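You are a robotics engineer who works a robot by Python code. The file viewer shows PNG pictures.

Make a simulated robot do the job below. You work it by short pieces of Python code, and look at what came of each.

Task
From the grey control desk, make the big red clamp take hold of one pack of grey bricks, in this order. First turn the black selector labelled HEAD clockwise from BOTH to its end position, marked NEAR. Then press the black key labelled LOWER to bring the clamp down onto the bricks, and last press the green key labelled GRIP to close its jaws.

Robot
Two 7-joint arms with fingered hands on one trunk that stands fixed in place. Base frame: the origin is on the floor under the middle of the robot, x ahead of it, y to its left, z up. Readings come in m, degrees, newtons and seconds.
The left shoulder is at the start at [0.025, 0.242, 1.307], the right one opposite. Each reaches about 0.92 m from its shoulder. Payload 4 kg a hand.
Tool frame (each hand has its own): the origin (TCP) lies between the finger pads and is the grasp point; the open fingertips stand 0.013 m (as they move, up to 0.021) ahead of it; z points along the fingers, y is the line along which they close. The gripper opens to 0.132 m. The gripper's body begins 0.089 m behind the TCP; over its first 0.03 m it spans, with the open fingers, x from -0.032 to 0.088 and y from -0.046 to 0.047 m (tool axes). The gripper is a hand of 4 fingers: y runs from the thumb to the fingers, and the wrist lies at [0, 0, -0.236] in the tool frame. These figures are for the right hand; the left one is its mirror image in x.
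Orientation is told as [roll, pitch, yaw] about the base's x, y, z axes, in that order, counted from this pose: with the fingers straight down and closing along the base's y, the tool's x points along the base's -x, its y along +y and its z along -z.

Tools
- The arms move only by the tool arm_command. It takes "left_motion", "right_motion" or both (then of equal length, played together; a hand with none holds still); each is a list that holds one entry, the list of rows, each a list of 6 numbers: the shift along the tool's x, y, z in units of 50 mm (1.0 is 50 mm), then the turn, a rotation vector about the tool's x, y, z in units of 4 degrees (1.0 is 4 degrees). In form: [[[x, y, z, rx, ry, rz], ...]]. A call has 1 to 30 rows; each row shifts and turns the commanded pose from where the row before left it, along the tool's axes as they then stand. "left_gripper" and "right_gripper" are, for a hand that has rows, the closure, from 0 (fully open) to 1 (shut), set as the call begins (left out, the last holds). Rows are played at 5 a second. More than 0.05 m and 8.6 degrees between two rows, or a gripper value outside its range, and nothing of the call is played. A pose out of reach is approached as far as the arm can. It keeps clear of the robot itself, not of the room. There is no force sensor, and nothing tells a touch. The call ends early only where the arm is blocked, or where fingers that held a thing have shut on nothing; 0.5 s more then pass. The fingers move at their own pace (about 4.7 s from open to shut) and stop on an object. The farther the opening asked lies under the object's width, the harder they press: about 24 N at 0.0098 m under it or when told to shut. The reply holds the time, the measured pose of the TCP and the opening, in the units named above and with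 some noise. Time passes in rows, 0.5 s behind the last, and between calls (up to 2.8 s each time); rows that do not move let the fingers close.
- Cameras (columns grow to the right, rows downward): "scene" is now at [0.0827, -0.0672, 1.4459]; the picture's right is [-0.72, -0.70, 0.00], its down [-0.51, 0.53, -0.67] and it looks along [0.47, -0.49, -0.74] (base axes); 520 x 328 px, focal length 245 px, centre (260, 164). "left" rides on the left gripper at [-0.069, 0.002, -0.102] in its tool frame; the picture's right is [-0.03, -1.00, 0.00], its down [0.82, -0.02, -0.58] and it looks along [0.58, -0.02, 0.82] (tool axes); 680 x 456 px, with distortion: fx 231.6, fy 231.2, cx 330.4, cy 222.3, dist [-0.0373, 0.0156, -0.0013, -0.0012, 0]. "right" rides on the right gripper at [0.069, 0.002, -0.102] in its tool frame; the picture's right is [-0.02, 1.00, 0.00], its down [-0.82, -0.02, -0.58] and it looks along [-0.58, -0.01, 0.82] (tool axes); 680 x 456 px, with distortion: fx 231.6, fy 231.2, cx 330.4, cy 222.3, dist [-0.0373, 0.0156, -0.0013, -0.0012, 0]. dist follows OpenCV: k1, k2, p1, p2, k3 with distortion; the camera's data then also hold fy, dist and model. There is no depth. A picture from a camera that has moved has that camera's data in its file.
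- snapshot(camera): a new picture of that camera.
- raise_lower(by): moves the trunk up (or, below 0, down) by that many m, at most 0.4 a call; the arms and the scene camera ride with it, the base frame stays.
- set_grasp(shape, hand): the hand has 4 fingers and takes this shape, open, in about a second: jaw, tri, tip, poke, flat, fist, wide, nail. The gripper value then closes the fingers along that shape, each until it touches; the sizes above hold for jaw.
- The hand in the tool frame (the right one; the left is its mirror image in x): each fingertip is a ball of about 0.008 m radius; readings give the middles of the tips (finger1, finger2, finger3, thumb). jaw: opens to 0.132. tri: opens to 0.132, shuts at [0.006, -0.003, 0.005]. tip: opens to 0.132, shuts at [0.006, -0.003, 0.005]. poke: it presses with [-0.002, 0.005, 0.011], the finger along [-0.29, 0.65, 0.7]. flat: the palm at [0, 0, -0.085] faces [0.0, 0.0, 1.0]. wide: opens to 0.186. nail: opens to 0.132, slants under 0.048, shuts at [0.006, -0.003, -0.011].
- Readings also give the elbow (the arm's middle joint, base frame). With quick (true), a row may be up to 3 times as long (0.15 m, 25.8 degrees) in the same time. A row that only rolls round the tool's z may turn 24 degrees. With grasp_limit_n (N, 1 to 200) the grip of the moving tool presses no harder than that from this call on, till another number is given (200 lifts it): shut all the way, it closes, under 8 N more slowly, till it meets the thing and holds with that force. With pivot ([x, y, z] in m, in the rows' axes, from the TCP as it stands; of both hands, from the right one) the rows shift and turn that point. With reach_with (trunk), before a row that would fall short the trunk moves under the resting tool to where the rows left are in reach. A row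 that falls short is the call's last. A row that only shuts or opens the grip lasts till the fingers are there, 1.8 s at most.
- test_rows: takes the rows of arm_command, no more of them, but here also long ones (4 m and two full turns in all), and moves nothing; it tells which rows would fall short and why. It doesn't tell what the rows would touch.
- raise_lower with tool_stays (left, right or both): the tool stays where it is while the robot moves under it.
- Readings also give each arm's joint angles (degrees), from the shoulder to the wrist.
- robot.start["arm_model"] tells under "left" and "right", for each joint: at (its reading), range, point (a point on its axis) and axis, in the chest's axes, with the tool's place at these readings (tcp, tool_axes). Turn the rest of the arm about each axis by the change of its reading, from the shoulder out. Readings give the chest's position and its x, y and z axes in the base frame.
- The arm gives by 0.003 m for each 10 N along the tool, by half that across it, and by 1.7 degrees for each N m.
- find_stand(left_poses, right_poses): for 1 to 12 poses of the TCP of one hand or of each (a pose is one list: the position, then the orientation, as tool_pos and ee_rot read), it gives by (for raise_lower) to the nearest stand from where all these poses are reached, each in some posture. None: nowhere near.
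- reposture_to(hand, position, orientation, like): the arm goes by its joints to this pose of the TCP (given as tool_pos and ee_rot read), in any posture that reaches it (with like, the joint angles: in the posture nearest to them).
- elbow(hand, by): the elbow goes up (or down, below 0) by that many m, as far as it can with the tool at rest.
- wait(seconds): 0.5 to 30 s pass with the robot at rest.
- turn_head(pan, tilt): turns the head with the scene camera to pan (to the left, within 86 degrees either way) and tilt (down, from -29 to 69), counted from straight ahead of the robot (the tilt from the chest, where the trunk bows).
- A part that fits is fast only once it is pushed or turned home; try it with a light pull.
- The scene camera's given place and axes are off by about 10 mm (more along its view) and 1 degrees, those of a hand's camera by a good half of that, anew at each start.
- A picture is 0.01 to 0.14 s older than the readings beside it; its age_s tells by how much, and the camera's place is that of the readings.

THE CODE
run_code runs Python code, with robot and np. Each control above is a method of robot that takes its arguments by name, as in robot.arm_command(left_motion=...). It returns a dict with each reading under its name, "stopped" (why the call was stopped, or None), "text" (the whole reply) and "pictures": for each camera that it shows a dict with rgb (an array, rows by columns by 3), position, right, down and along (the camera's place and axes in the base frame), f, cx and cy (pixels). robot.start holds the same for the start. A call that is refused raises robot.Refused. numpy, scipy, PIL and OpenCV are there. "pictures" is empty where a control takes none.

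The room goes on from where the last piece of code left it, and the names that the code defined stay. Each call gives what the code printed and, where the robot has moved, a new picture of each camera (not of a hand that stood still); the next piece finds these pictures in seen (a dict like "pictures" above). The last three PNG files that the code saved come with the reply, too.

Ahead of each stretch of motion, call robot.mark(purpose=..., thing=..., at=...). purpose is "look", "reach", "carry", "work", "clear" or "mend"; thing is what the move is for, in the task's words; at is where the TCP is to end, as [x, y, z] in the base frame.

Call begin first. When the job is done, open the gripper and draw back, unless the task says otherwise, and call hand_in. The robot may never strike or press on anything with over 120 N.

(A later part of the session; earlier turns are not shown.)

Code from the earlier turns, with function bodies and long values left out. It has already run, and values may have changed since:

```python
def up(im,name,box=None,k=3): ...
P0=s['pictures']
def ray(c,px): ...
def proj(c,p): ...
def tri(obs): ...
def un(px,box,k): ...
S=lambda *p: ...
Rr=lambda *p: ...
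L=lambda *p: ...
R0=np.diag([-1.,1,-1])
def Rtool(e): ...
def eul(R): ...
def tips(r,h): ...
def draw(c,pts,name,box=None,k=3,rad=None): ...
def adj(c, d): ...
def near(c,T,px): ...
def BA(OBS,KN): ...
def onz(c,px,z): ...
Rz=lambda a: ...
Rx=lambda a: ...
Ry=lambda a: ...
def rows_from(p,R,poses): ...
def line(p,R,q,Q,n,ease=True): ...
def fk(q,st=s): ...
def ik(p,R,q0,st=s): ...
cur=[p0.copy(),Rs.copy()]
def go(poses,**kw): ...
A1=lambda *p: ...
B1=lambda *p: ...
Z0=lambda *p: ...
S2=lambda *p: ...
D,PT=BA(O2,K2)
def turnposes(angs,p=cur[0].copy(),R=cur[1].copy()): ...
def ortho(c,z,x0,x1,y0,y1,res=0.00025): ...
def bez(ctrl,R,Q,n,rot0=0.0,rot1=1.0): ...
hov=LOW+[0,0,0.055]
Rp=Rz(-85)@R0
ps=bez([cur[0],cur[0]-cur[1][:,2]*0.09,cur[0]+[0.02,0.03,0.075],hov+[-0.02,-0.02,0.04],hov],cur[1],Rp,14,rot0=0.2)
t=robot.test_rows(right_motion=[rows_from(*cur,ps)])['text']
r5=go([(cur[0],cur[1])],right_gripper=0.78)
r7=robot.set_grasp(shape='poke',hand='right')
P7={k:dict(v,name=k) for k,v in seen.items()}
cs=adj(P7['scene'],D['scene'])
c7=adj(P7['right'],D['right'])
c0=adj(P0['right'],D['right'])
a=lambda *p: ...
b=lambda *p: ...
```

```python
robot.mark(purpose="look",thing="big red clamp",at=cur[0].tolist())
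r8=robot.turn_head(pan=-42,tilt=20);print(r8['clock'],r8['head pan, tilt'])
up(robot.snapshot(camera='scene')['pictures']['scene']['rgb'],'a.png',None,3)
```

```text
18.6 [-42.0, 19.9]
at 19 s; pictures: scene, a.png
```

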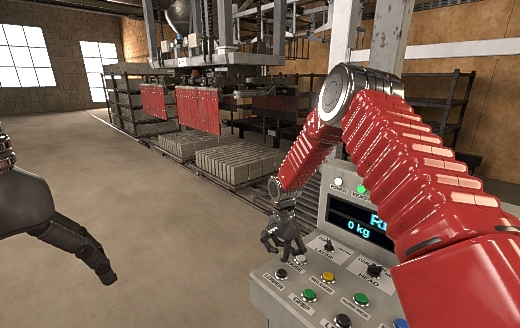

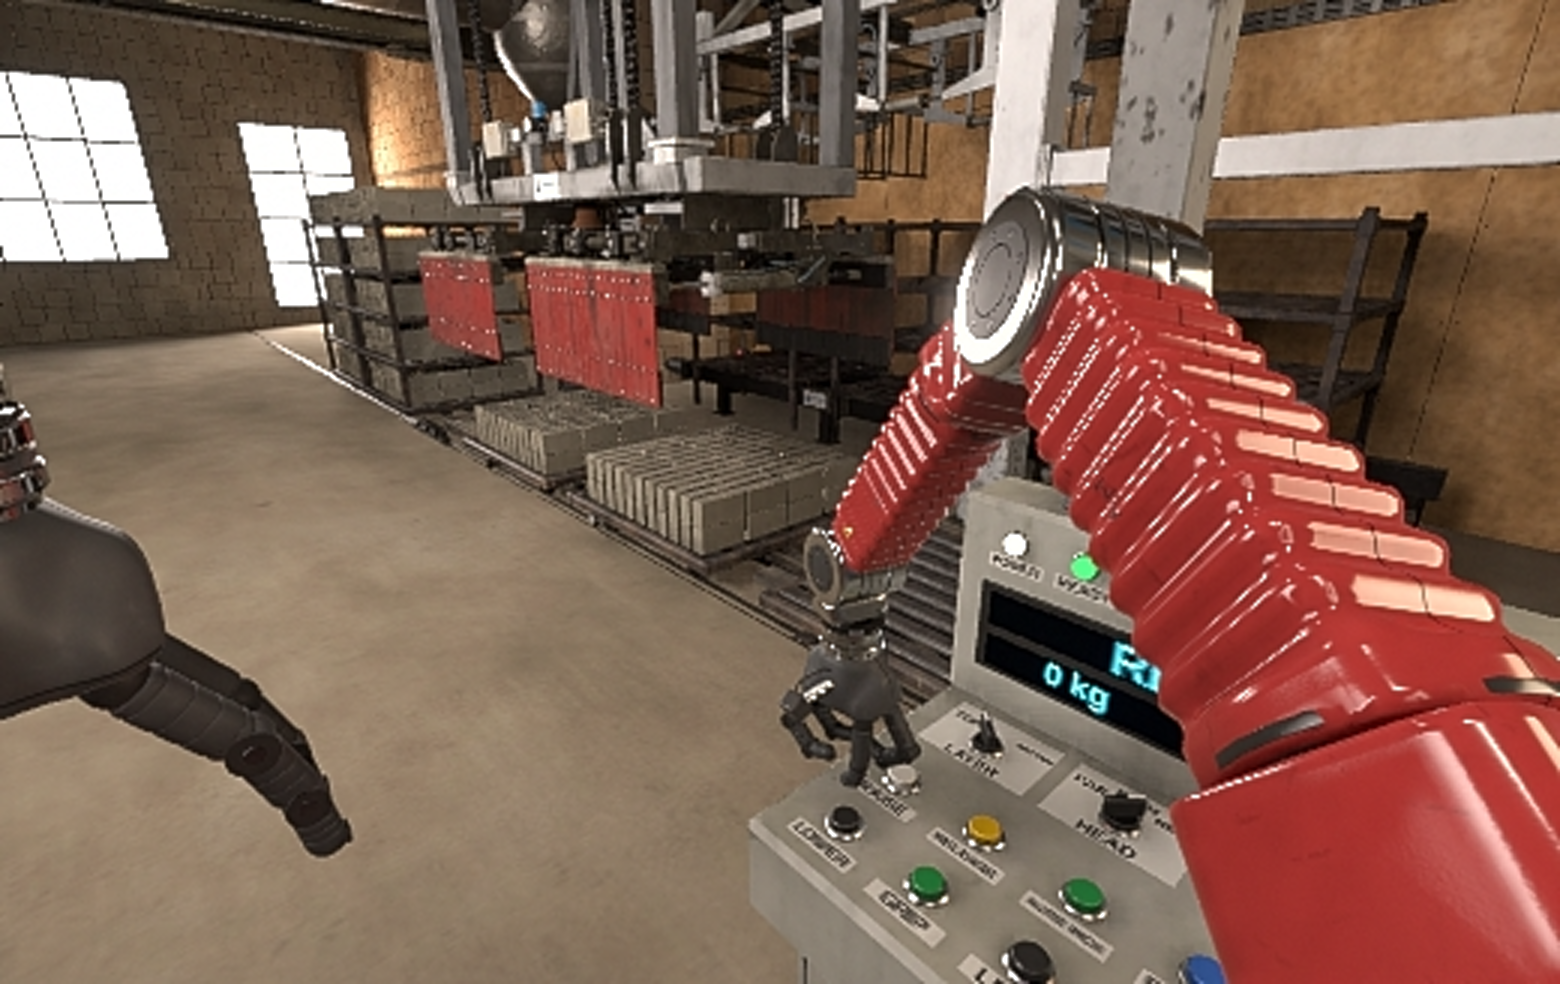

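```python
P8={k:dict(v,name=k) for k,v in seen.items()}
LP=np.array([0.4838,-0.5124,0.9355])
robot.mark(purpose="work",thing="black key labelled LOWER",at=LP.tolist())
ps=[(np.array([0.4823,-0.5115,0.975]),Rp)]+[(np.array([LP[0],LP[1],z]),Rp) for z in(0.961,0.950,0.944,0.939,LP[2])]
r9=go(ps)
up(robot.snapshot(camera='scene')['pictures']['scene']['rgb'],'a.png',None,3)
```

```text
stopped None | aim [ 0.4838 -0.5124  0.9355] [  0.   0. -85.]
clock 20.0
right_tool_pos [0.4798, -0.5118, 0.9437]
right_ee_rot [-0.1, -0.2, -85.1]
right_finger_gap 0.0001
right_fingertips [[0.0176, 0.0104, -0.0324], [-0.0176, 0.0107, -0.0322], [-0.0173, -0.0107, -0.0329], [-0.0006, 0.0009, 0.0048]]
right_joint angles [-57.1, 146.0, -7.3, 84.3, -19.9, 33.7, 158.8]
right_elbow [0.2872, -0.4421, 1.4367]
chest position [0.0036, 0.0012, 1.3055]
at 21 s; pictures: scene, right, a.png
```

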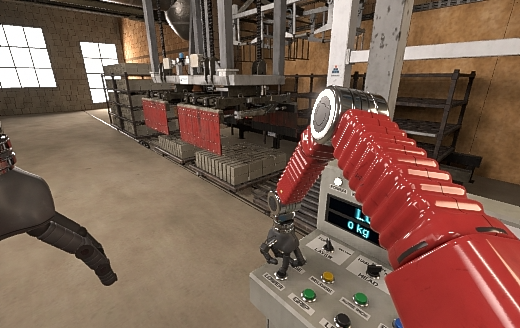

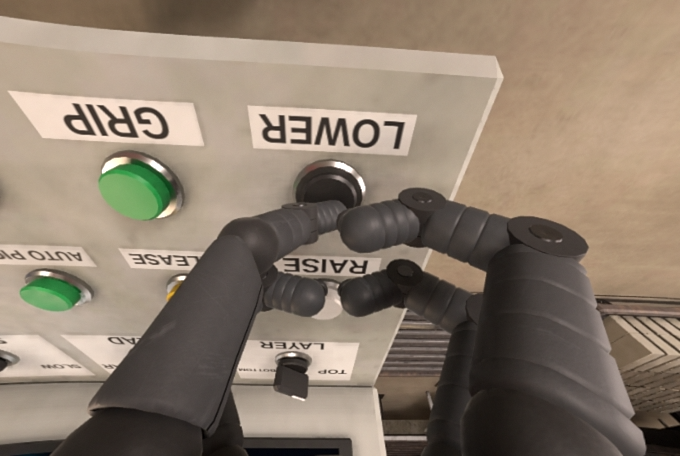

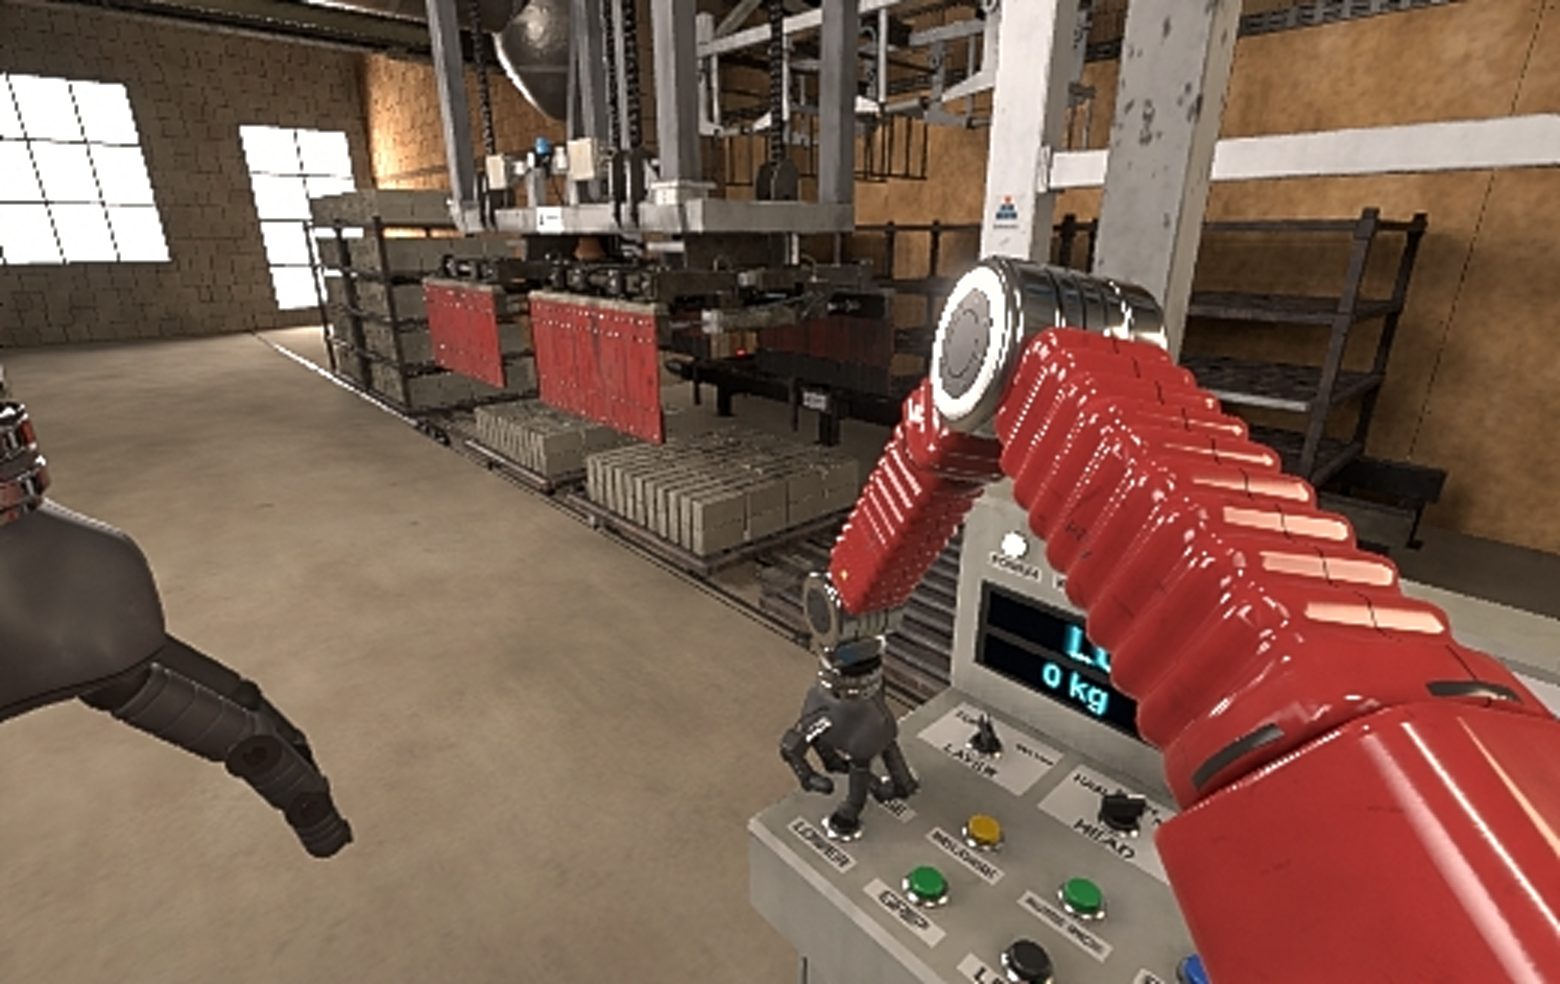

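```python
r=robot.snapshot(camera='scene');print(r.get('clock'))
up(r['pictures']['scene']['rgb'],'a.png',(100,0,400,320),4)
```

```text
None
at 22 s; pictures: a.png
```

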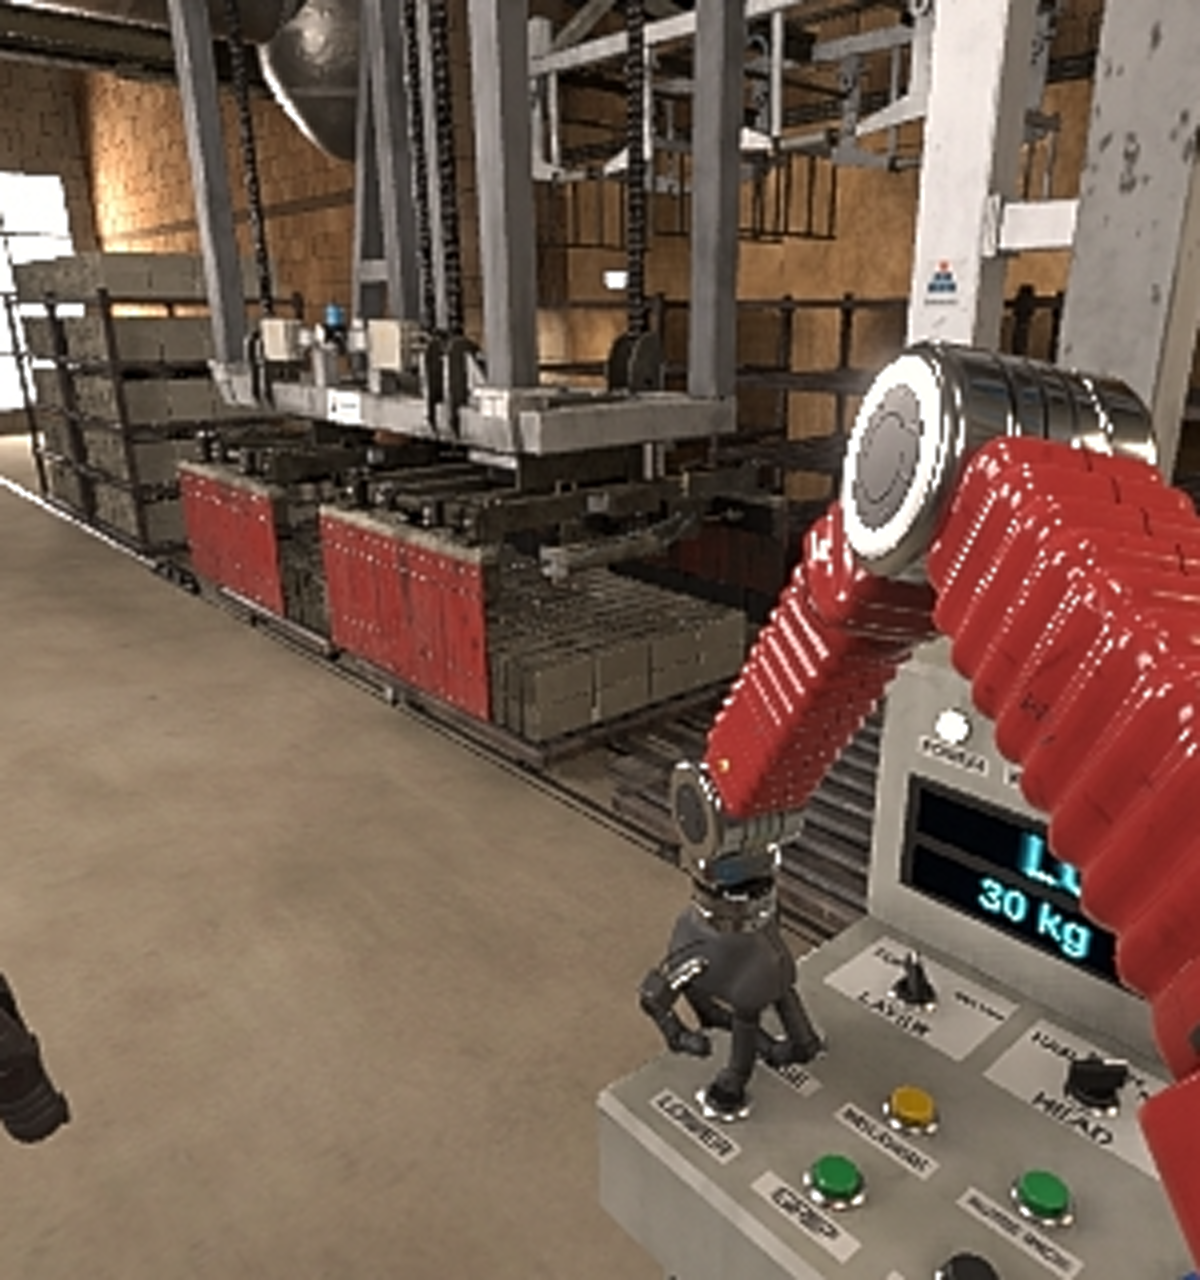

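```python
Pdown=r['pictures']['scene']
Rq=Rx(-12)@Rp
G=np.array([0.3760,-0.5100,0.934])
ball=np.array([0.0019,-0.0014,0.0036]);moff=np.array([-0.002,0.0005,0.0013])
Gtouch=G+[0,0,0.008]-Rq@ball-moff
gh=Gtouch+[0,0,0.04]
ps=bez([cur[0],cur[0]+[0,0,0.07],gh+[0.02,0,0.025],gh],cur[1],Rq,8,rot0=0.2)
t=robot.test_rows(right_motion=[rows_from(*cur,ps+[(Gtouch-[0,0,0.008],Rq)])])['text'];print(t)
assert 'every row is in reach' in t
robot.mark(purpose="reach",thing="green key labelled GRIP",at=gh.tolist())
r10=go(ps)
print(tips(r10,'right'))
up(robot.snapshot(camera='scene')['pictures']['scene']['rgb'],'a.png',(100,0,400,320),4)
```

```text
right hand would fall short: row 5, 6, 7, 8 (row 5: joint 2, 7 at its end (1 is at the shoulder); short by 0.01 m and 1.0 degrees; another posture of the arm reaches the last pose; with reach_with the robot looks for a place from which the rows are in reach)
right fingertips at the last pose, as now bent (base frame): [[0.388, -0.486, 0.966], [0.391, -0.522, 0.974], [0.369, -0.523, 0.974], [0.378, -0.513, 0.933]]
Traceback (most recent call last):
  File "code22", line 10, in <module>
    assert 'every row is in reach' in t
           ^^^^^^^^^^^^^^^^^^^^^^^^^^^^
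AssertionError
at 22 s; pictures: scene
```

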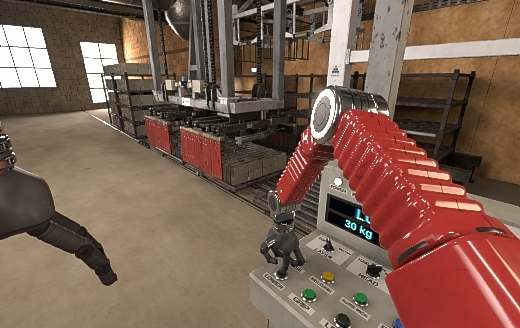

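```python
ok=False
for yaw,tl_ in[(-68,-12),(-60,-12),(-60,-6),(-70,0)]:
    Rq=Rz(yaw)@Ry(tl_)@R0
    Gtouch=G+[0,0,0.008]-Rq@ball-moff
    gh=Gtouch+[0,0,0.04]
    ps=bez([cur[0],cur[0]+[0,0,0.07],gh+[0.02,0,0.025],gh],cur[1],Rq,8,rot0=0.15)
    t=robot.test_rows(right_motion=[rows_from(*cur,ps+[(Gtouch-[0,0,0.008],Rq)])])['text'];print(yaw,tl_,t)
    if 'every row is in reach' in t: ok=True;break
assert ok
robot.mark(purpose="reach",thing="green key labelled GRIP",at=gh.tolist())
r10=go(ps)
print(tips(r10,'right'))
up(robot.snapshot(camera='scene')['pictures']['scene']['rgb'],'a.png',(100,0,400,320),4)
```

```text
-68 -12 right hand would fall short: row 7, 8 (row 7: joint 2, 7 at its end (1 is at the shoulder); short by 0.018 m and 3.0 degrees; another posture of the arm reaches the last pose; with reach_with the robot looks for a place from which the rows are in reach)
right fingertips at the last pose, as now bent (base frame): [[0.379, -0.484, 0.966], [0.392, -0.517, 0.974], [0.372, -0.525, 0.974], [0.379, -0.512, 0.933]]
-60 -12 right hand would fall short: row 8, 9 (row 8: joint 2, 7 at its end (1 is at the shoulder); short by 0.012 m and 3.0 degrees; another posture of the arm reaches the last pose; with reach_with the robot looks for a place from which the rows are in reach)
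right fingertips at the last pose, as now bent (base frame): [[0.376, -0.484, 0.966], [0.393, -0.515, 0.974], [0.374, -0.526, 0.974], [0.379, -0.512, 0.933]]
-60 -6 every row is in reach
right fingertips at the last pose, as now bent (base frame): [[0.377, -0.487, 0.969], [0.395, -0.518, 0.973], [0.376, -0.529, 0.973], [0.379, -0.512, 0.933]]
stopped None | aim [ 0.38   -0.5111  0.9845] [  0.  -6. -60.]
clock 24.3
right_tool_pos [0.377, -0.5104, 0.9852]
right_ee_rot [0.0, -6.0, -59.8]
right_finger_gap 0.0001
right_fingertips [[0.0176, 0.0104, -0.0324], [-0.0176, 0.0107, -0.0322], [-0.0173, -0.0107, -0.0329], [0.0003, -0.0003, 0.0055]]
right_joint angles [-37.3, 146.7, -21.7, 112.7, -42.7, 18.0, 152.0]
right_elbow [0.226, -0.4454, 1.5156]
chest position [0.0056, 0.0002, 1.3081]
[[ 0.3755 -0.4871  1.0156]
 [ 0.3934 -0.5172  1.0191]
 [ 0.3747 -0.5277  1.0197]
 [ 0.3769 -0.5108  0.9797]]
at 24 s; pictures: scene, right, a.png
```

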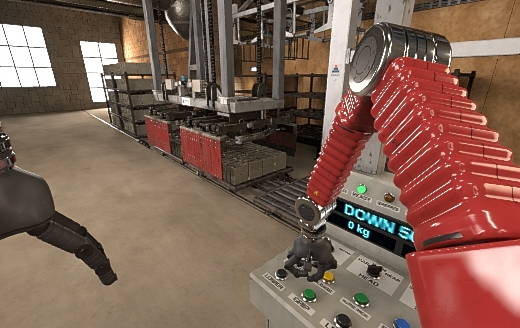

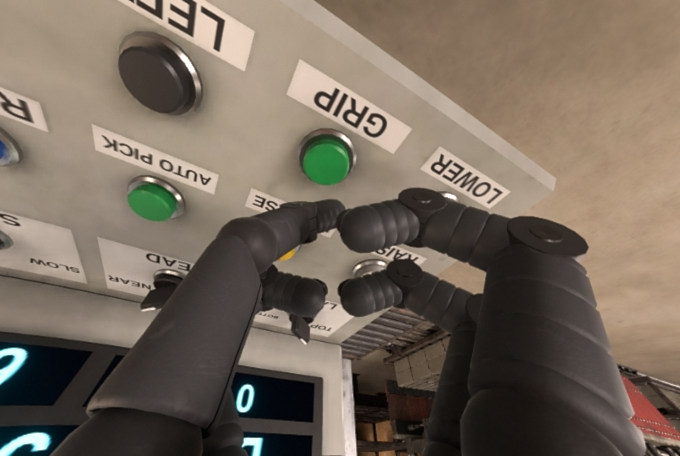

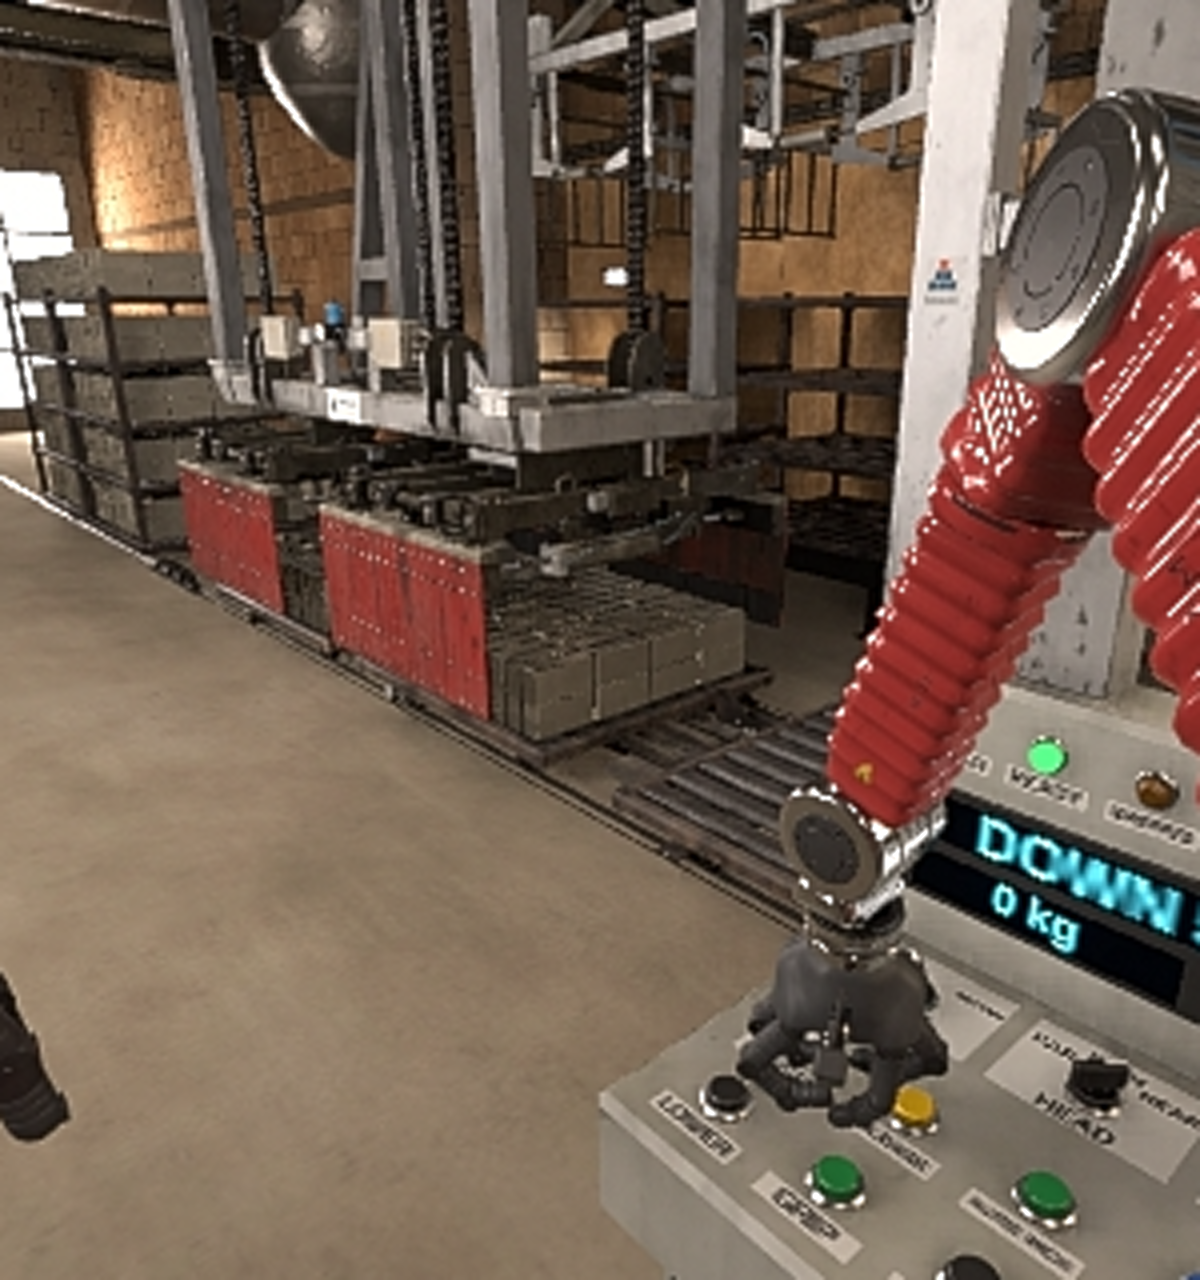

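```python
P10={k:dict(v,name=k) for k,v in seen.items()}
gh=cur[0].copy()
ps=[(gh+[-0.0006,0.0005,-d],Rq) for d in(0.010,0.023,0.033,0.039,0.043,0.046)]
t=robot.test_rows(right_motion=[rows_from(*cur,ps)])['text'];print(t)
assert 'every row is in reach' in t
robot.mark(purpose="work",thing="green key labelled GRIP",at=ps[-1][0].tolist())
r11=go(ps)
print(tips(r11,'right'))
up(robot.snapshot(camera='scene')['pictures']['scene']['rgb'],'a.png',(130,0,430,320),4)
```

```text
every row is in reach
right fingertips at the last pose, as now bent (base frame): [[0.377, -0.487, 0.971], [0.395, -0.518, 0.975], [0.376, -0.529, 0.975], [0.378, -0.511, 0.935]]
stopped None | aim [ 0.3794 -0.5106  0.9385] [ -0.  -6. -60.]
clock 25.9
right_tool_pos [0.3771, -0.5112, 0.9438]
right_ee_rot [-0.2, -5.9, -59.9]
right_finger_gap 0.0001
right_fingertips [[0.0176, 0.0104, -0.0324], [-0.0176, 0.0107, -0.0322], [-0.0173, -0.0107, -0.0329], [0.0002, 0.0025, 0.0052]]
right_joint angles [-45.5, 146.6, -20.0, 110.4, -42.2, 12.7, 152.8]
right_elbow [0.2566, -0.4488, 1.4865]
chest position [0.0052, 0.0009, 1.307]
[[ 0.3757 -0.4879  0.9742]
 [ 0.3936 -0.5181  0.9776]
 [ 0.3749 -0.5285  0.9783]
 [ 0.3794 -0.5102  0.9386]]
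at 26 s; pictures: scene, right, a.png
```

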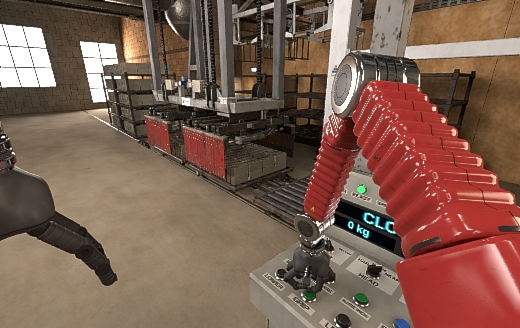

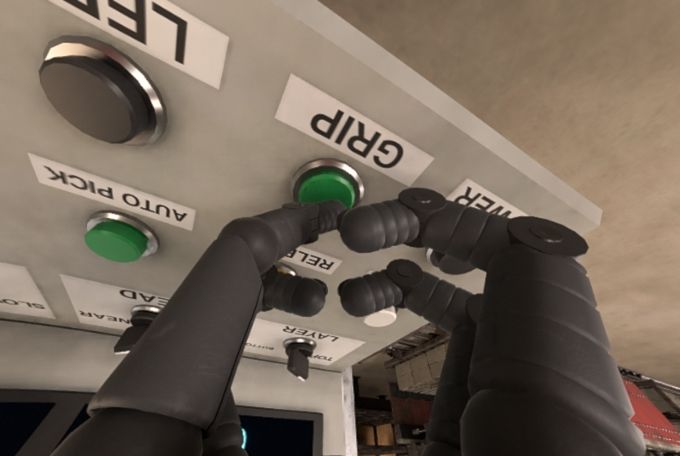

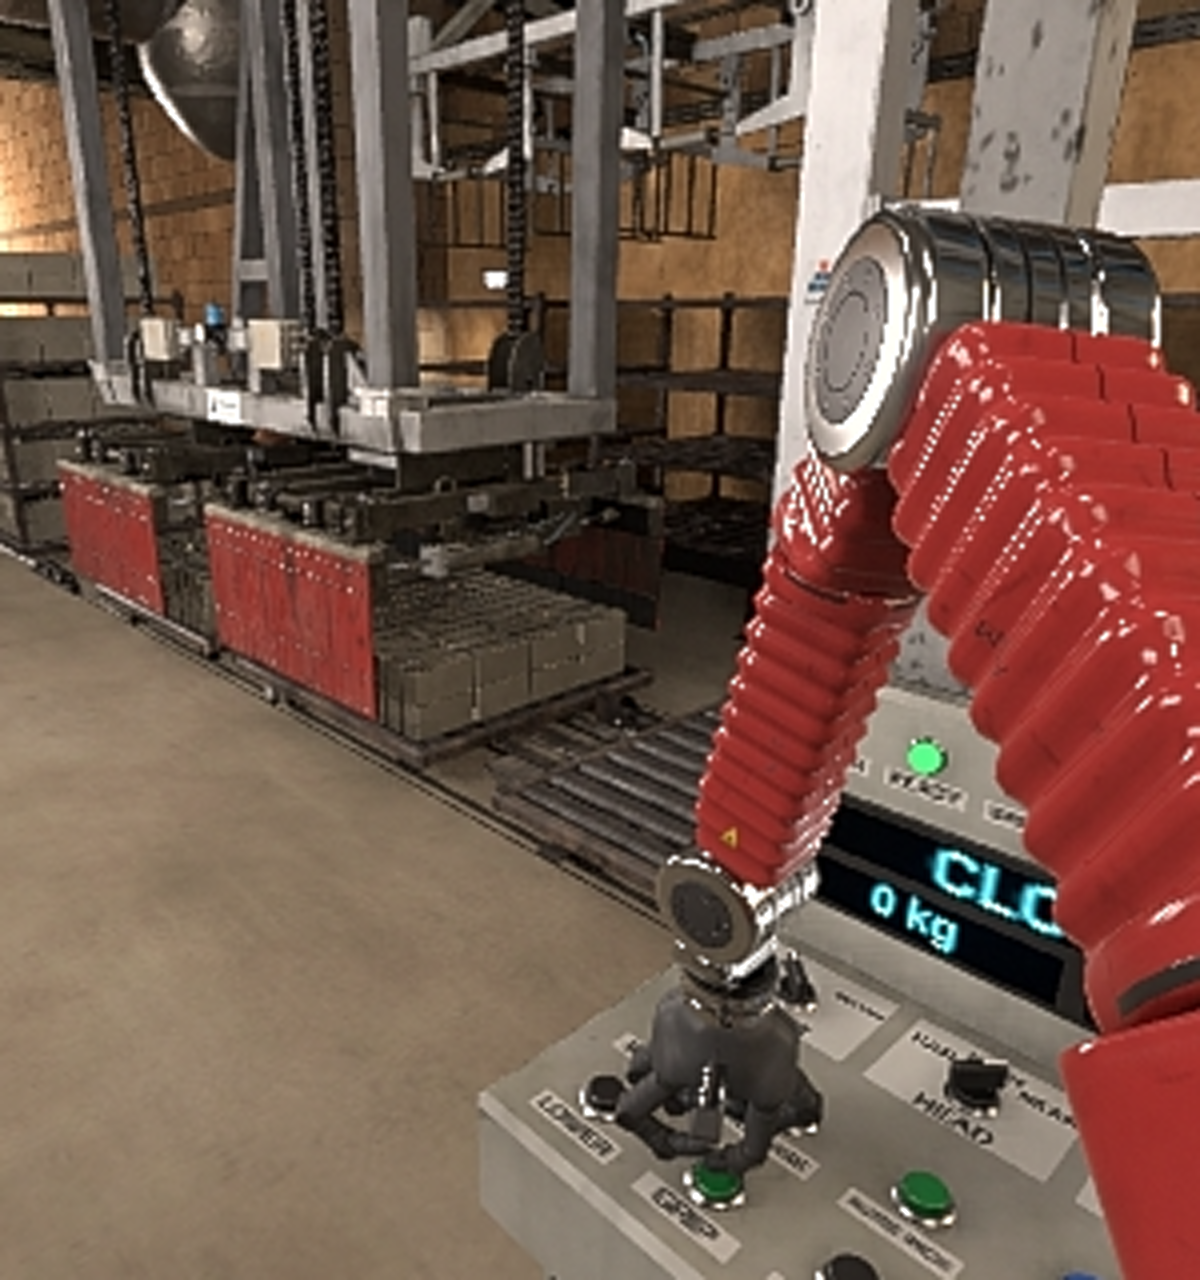

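```python
end=np.array([0.44,-0.50,1.14]);ok=False
for yaw in(-55,-40,-25):
    Re=Rz(yaw)@R0
    ps=bez([cur[0],cur[0]+[0,0,0.08],end],cur[1],Re,9,rot0=0.15)
    t=robot.test_rows(right_motion=[rows_from(*cur,ps)])['text'];print(yaw,t)
    if 'every row is in reach' in t: ok=True;break
assert ok
robot.mark(purpose="clear",thing="green key labelled GRIP",at=end.tolist())
r12=go(ps)
up(robot.snapshot(camera='scene')['pictures']['scene']['rgb'],'a.png',(130,0,480,328),4)
```

```text
-55 every row is in reach
right fingertips at the last pose, as now bent (base frame): [[0.437, -0.479, 1.174], [0.458, -0.509, 1.174], [0.44, -0.521, 1.174], [0.44, -0.5, 1.136]]
stopped None | aim [ 0.44 -0.5   1.14] [  0.   0. -55.]
clock 29.8
right_tool_pos [0.438, -0.4997, 1.1418]
right_ee_rot [0.2, -0.1, -55.1]
right_finger_gap 0.0001
right_fingertips [[0.0176, 0.0104, -0.0324], [-0.0176, 0.0107, -0.0322], [-0.0173, -0.0107, -0.0329], [-0.0004, 0.0, 0.0055]]
right_joint angles [-20.5, 135.5, -4.9, 98.4, -46.1, 58.9, 147.8]
right_elbow [0.1439, -0.4926, 1.5277]
chest position [0.0065, 0.0001, 1.3056]
at 30 s; pictures: scene, right, a.png
```

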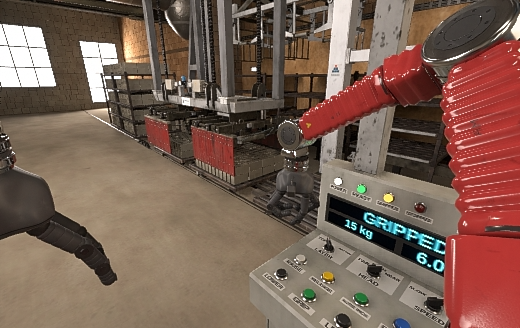

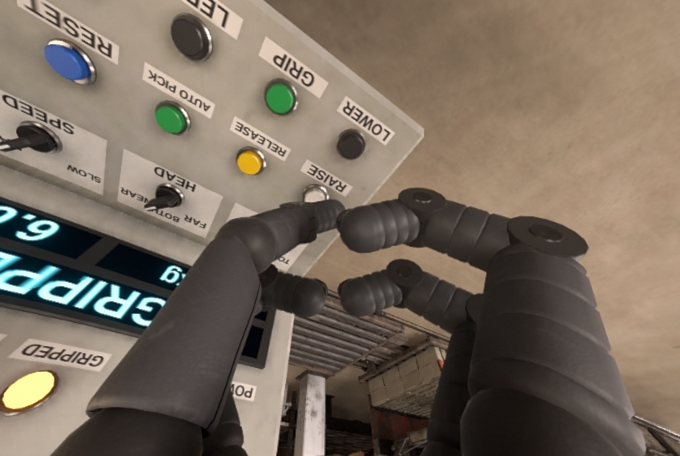

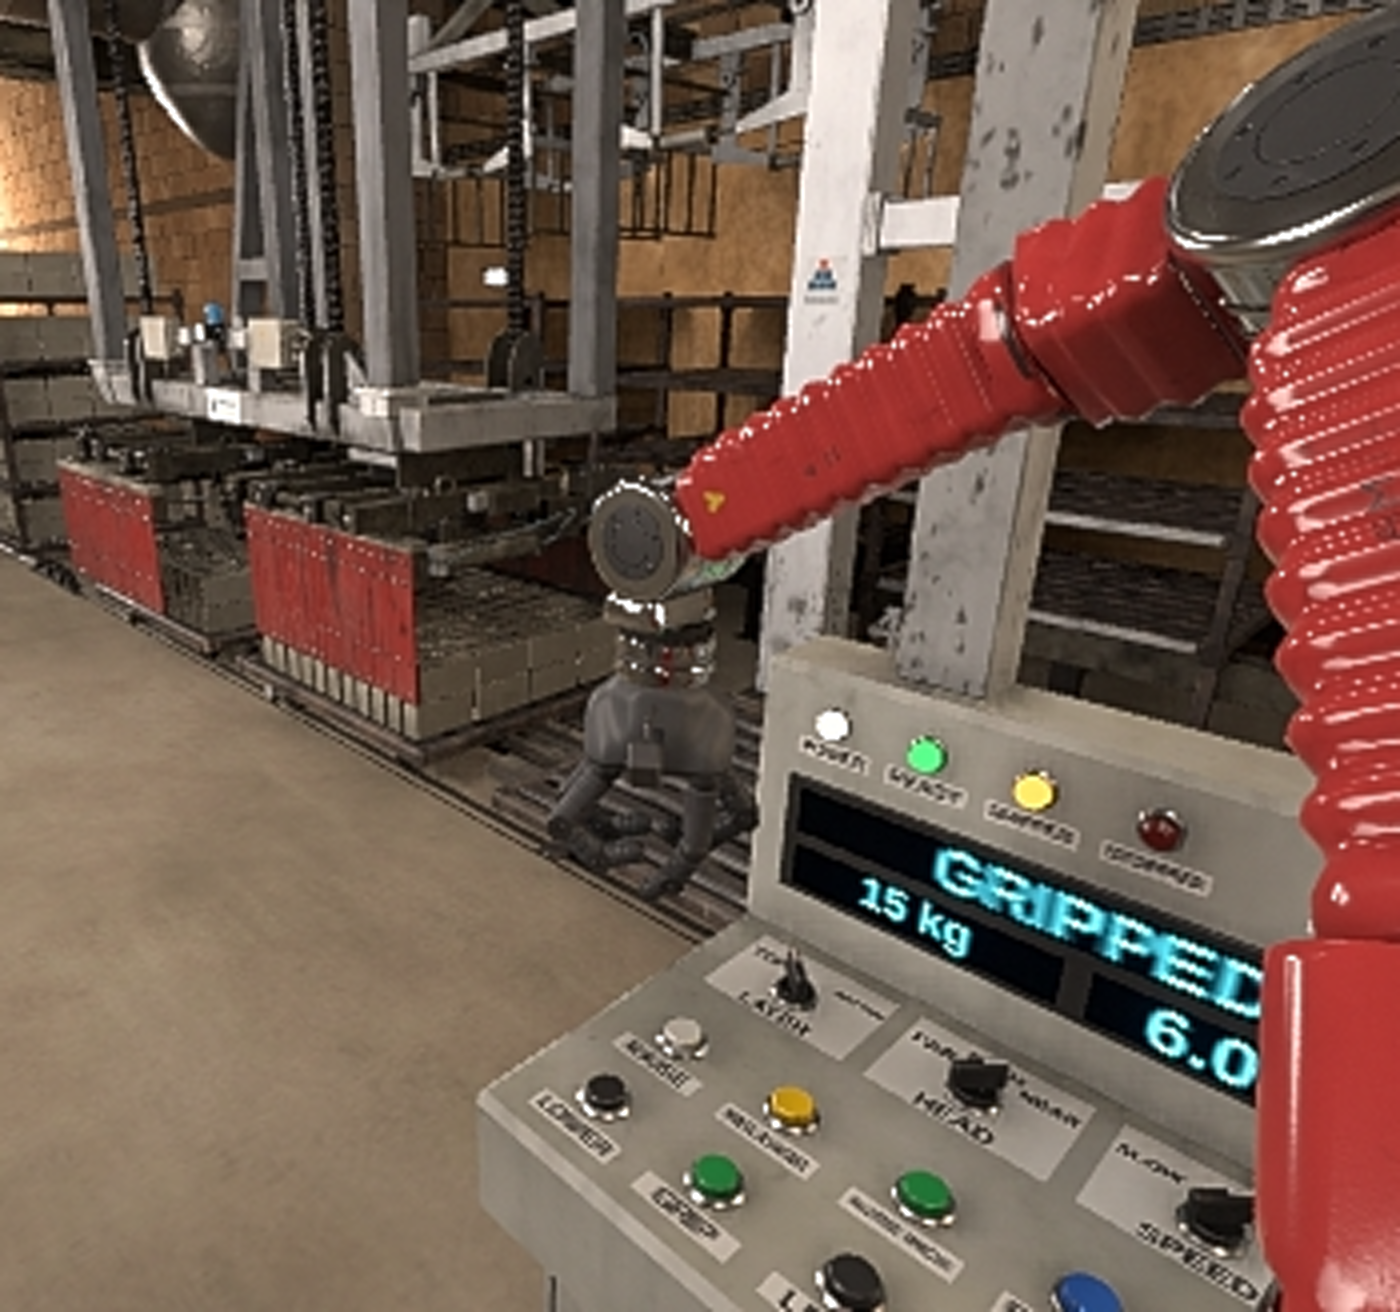

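```python
robot.mark(purpose="clear",thing="grey control desk",at=end.tolist())
r13=robot.set_grasp(shape='jaw',hand='right');print(r13['clock'],r13['right_finger_gap'],r13['stopped'])
up(robot.snapshot(camera='scene')['pictures']['scene']['rgb'],'a.png',(130,0,480,328),4)
```

```text
30.7 0.13 None
at 31 s; pictures: scene, right, a.png
```

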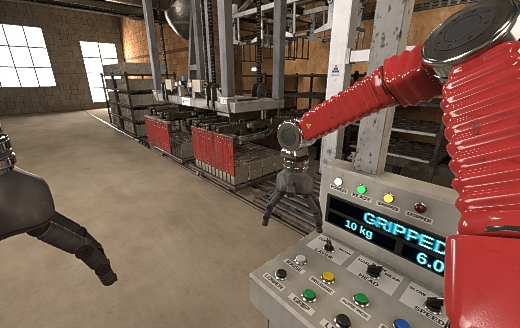

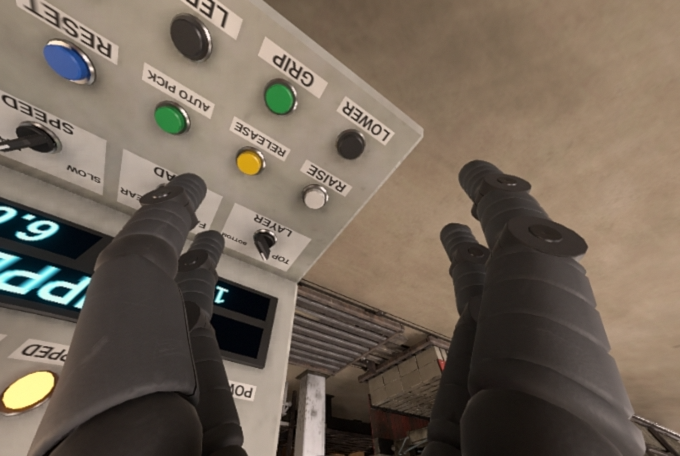

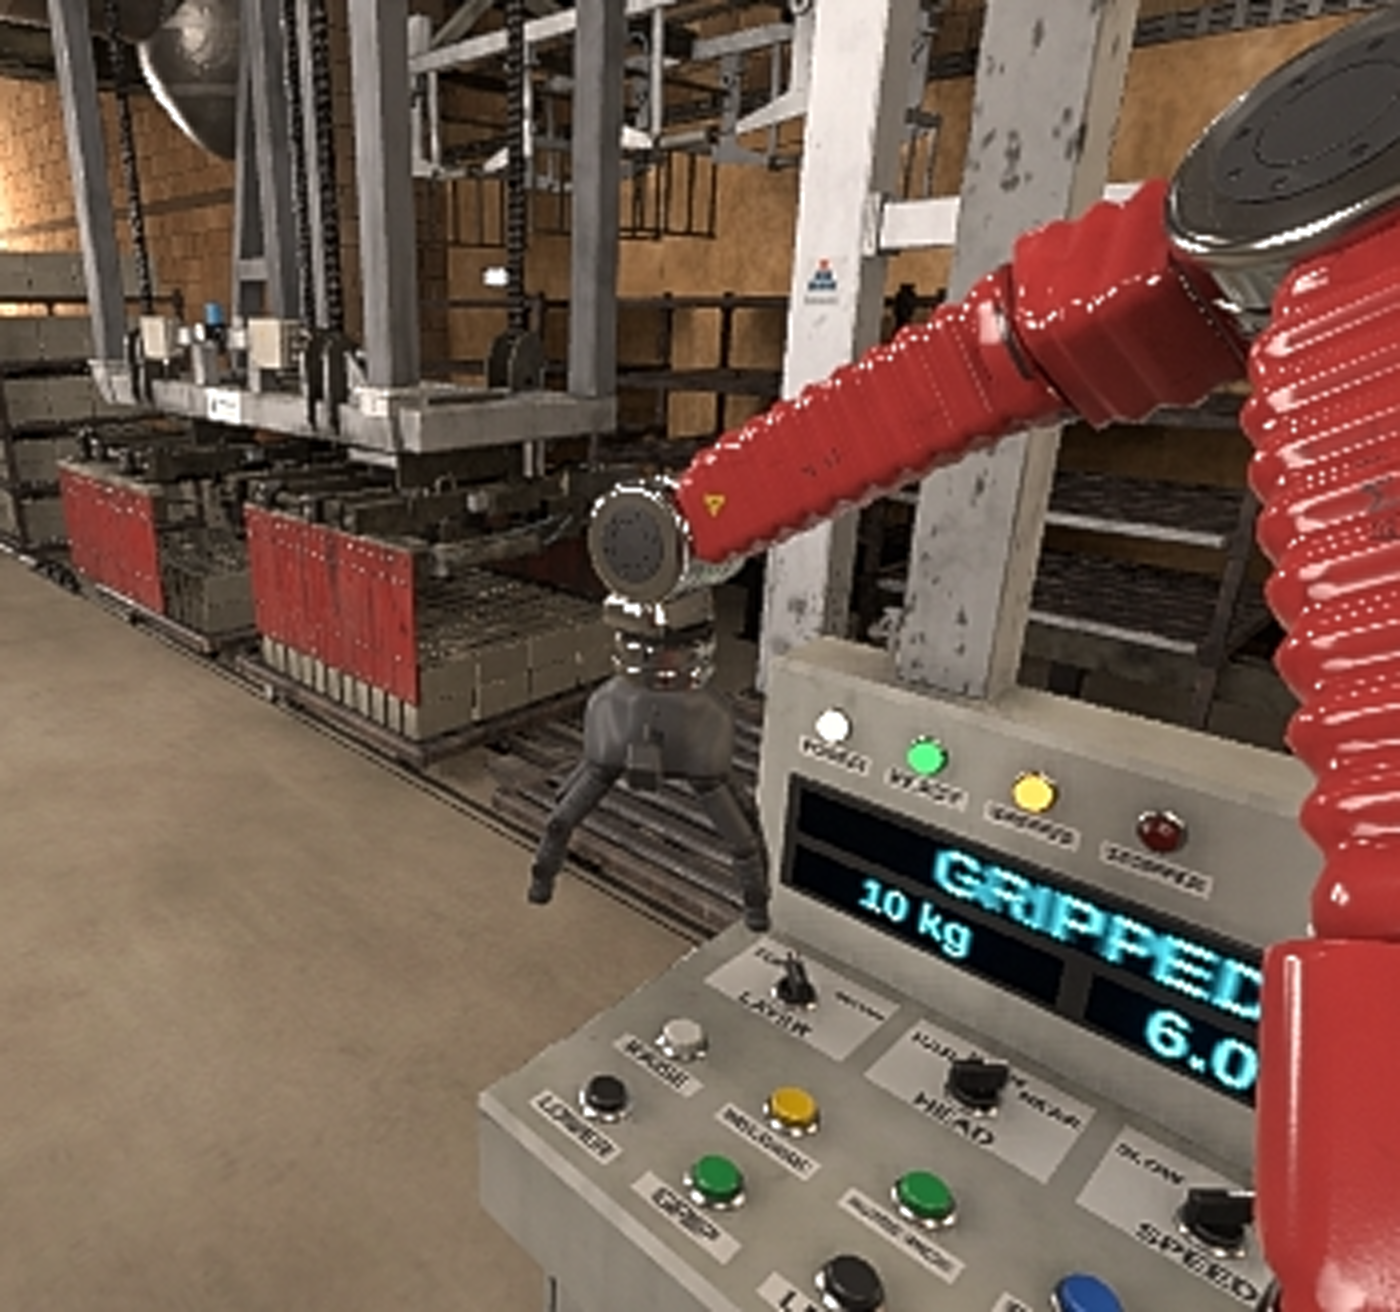

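Request:
hand_in()

```text
Handed in.
```

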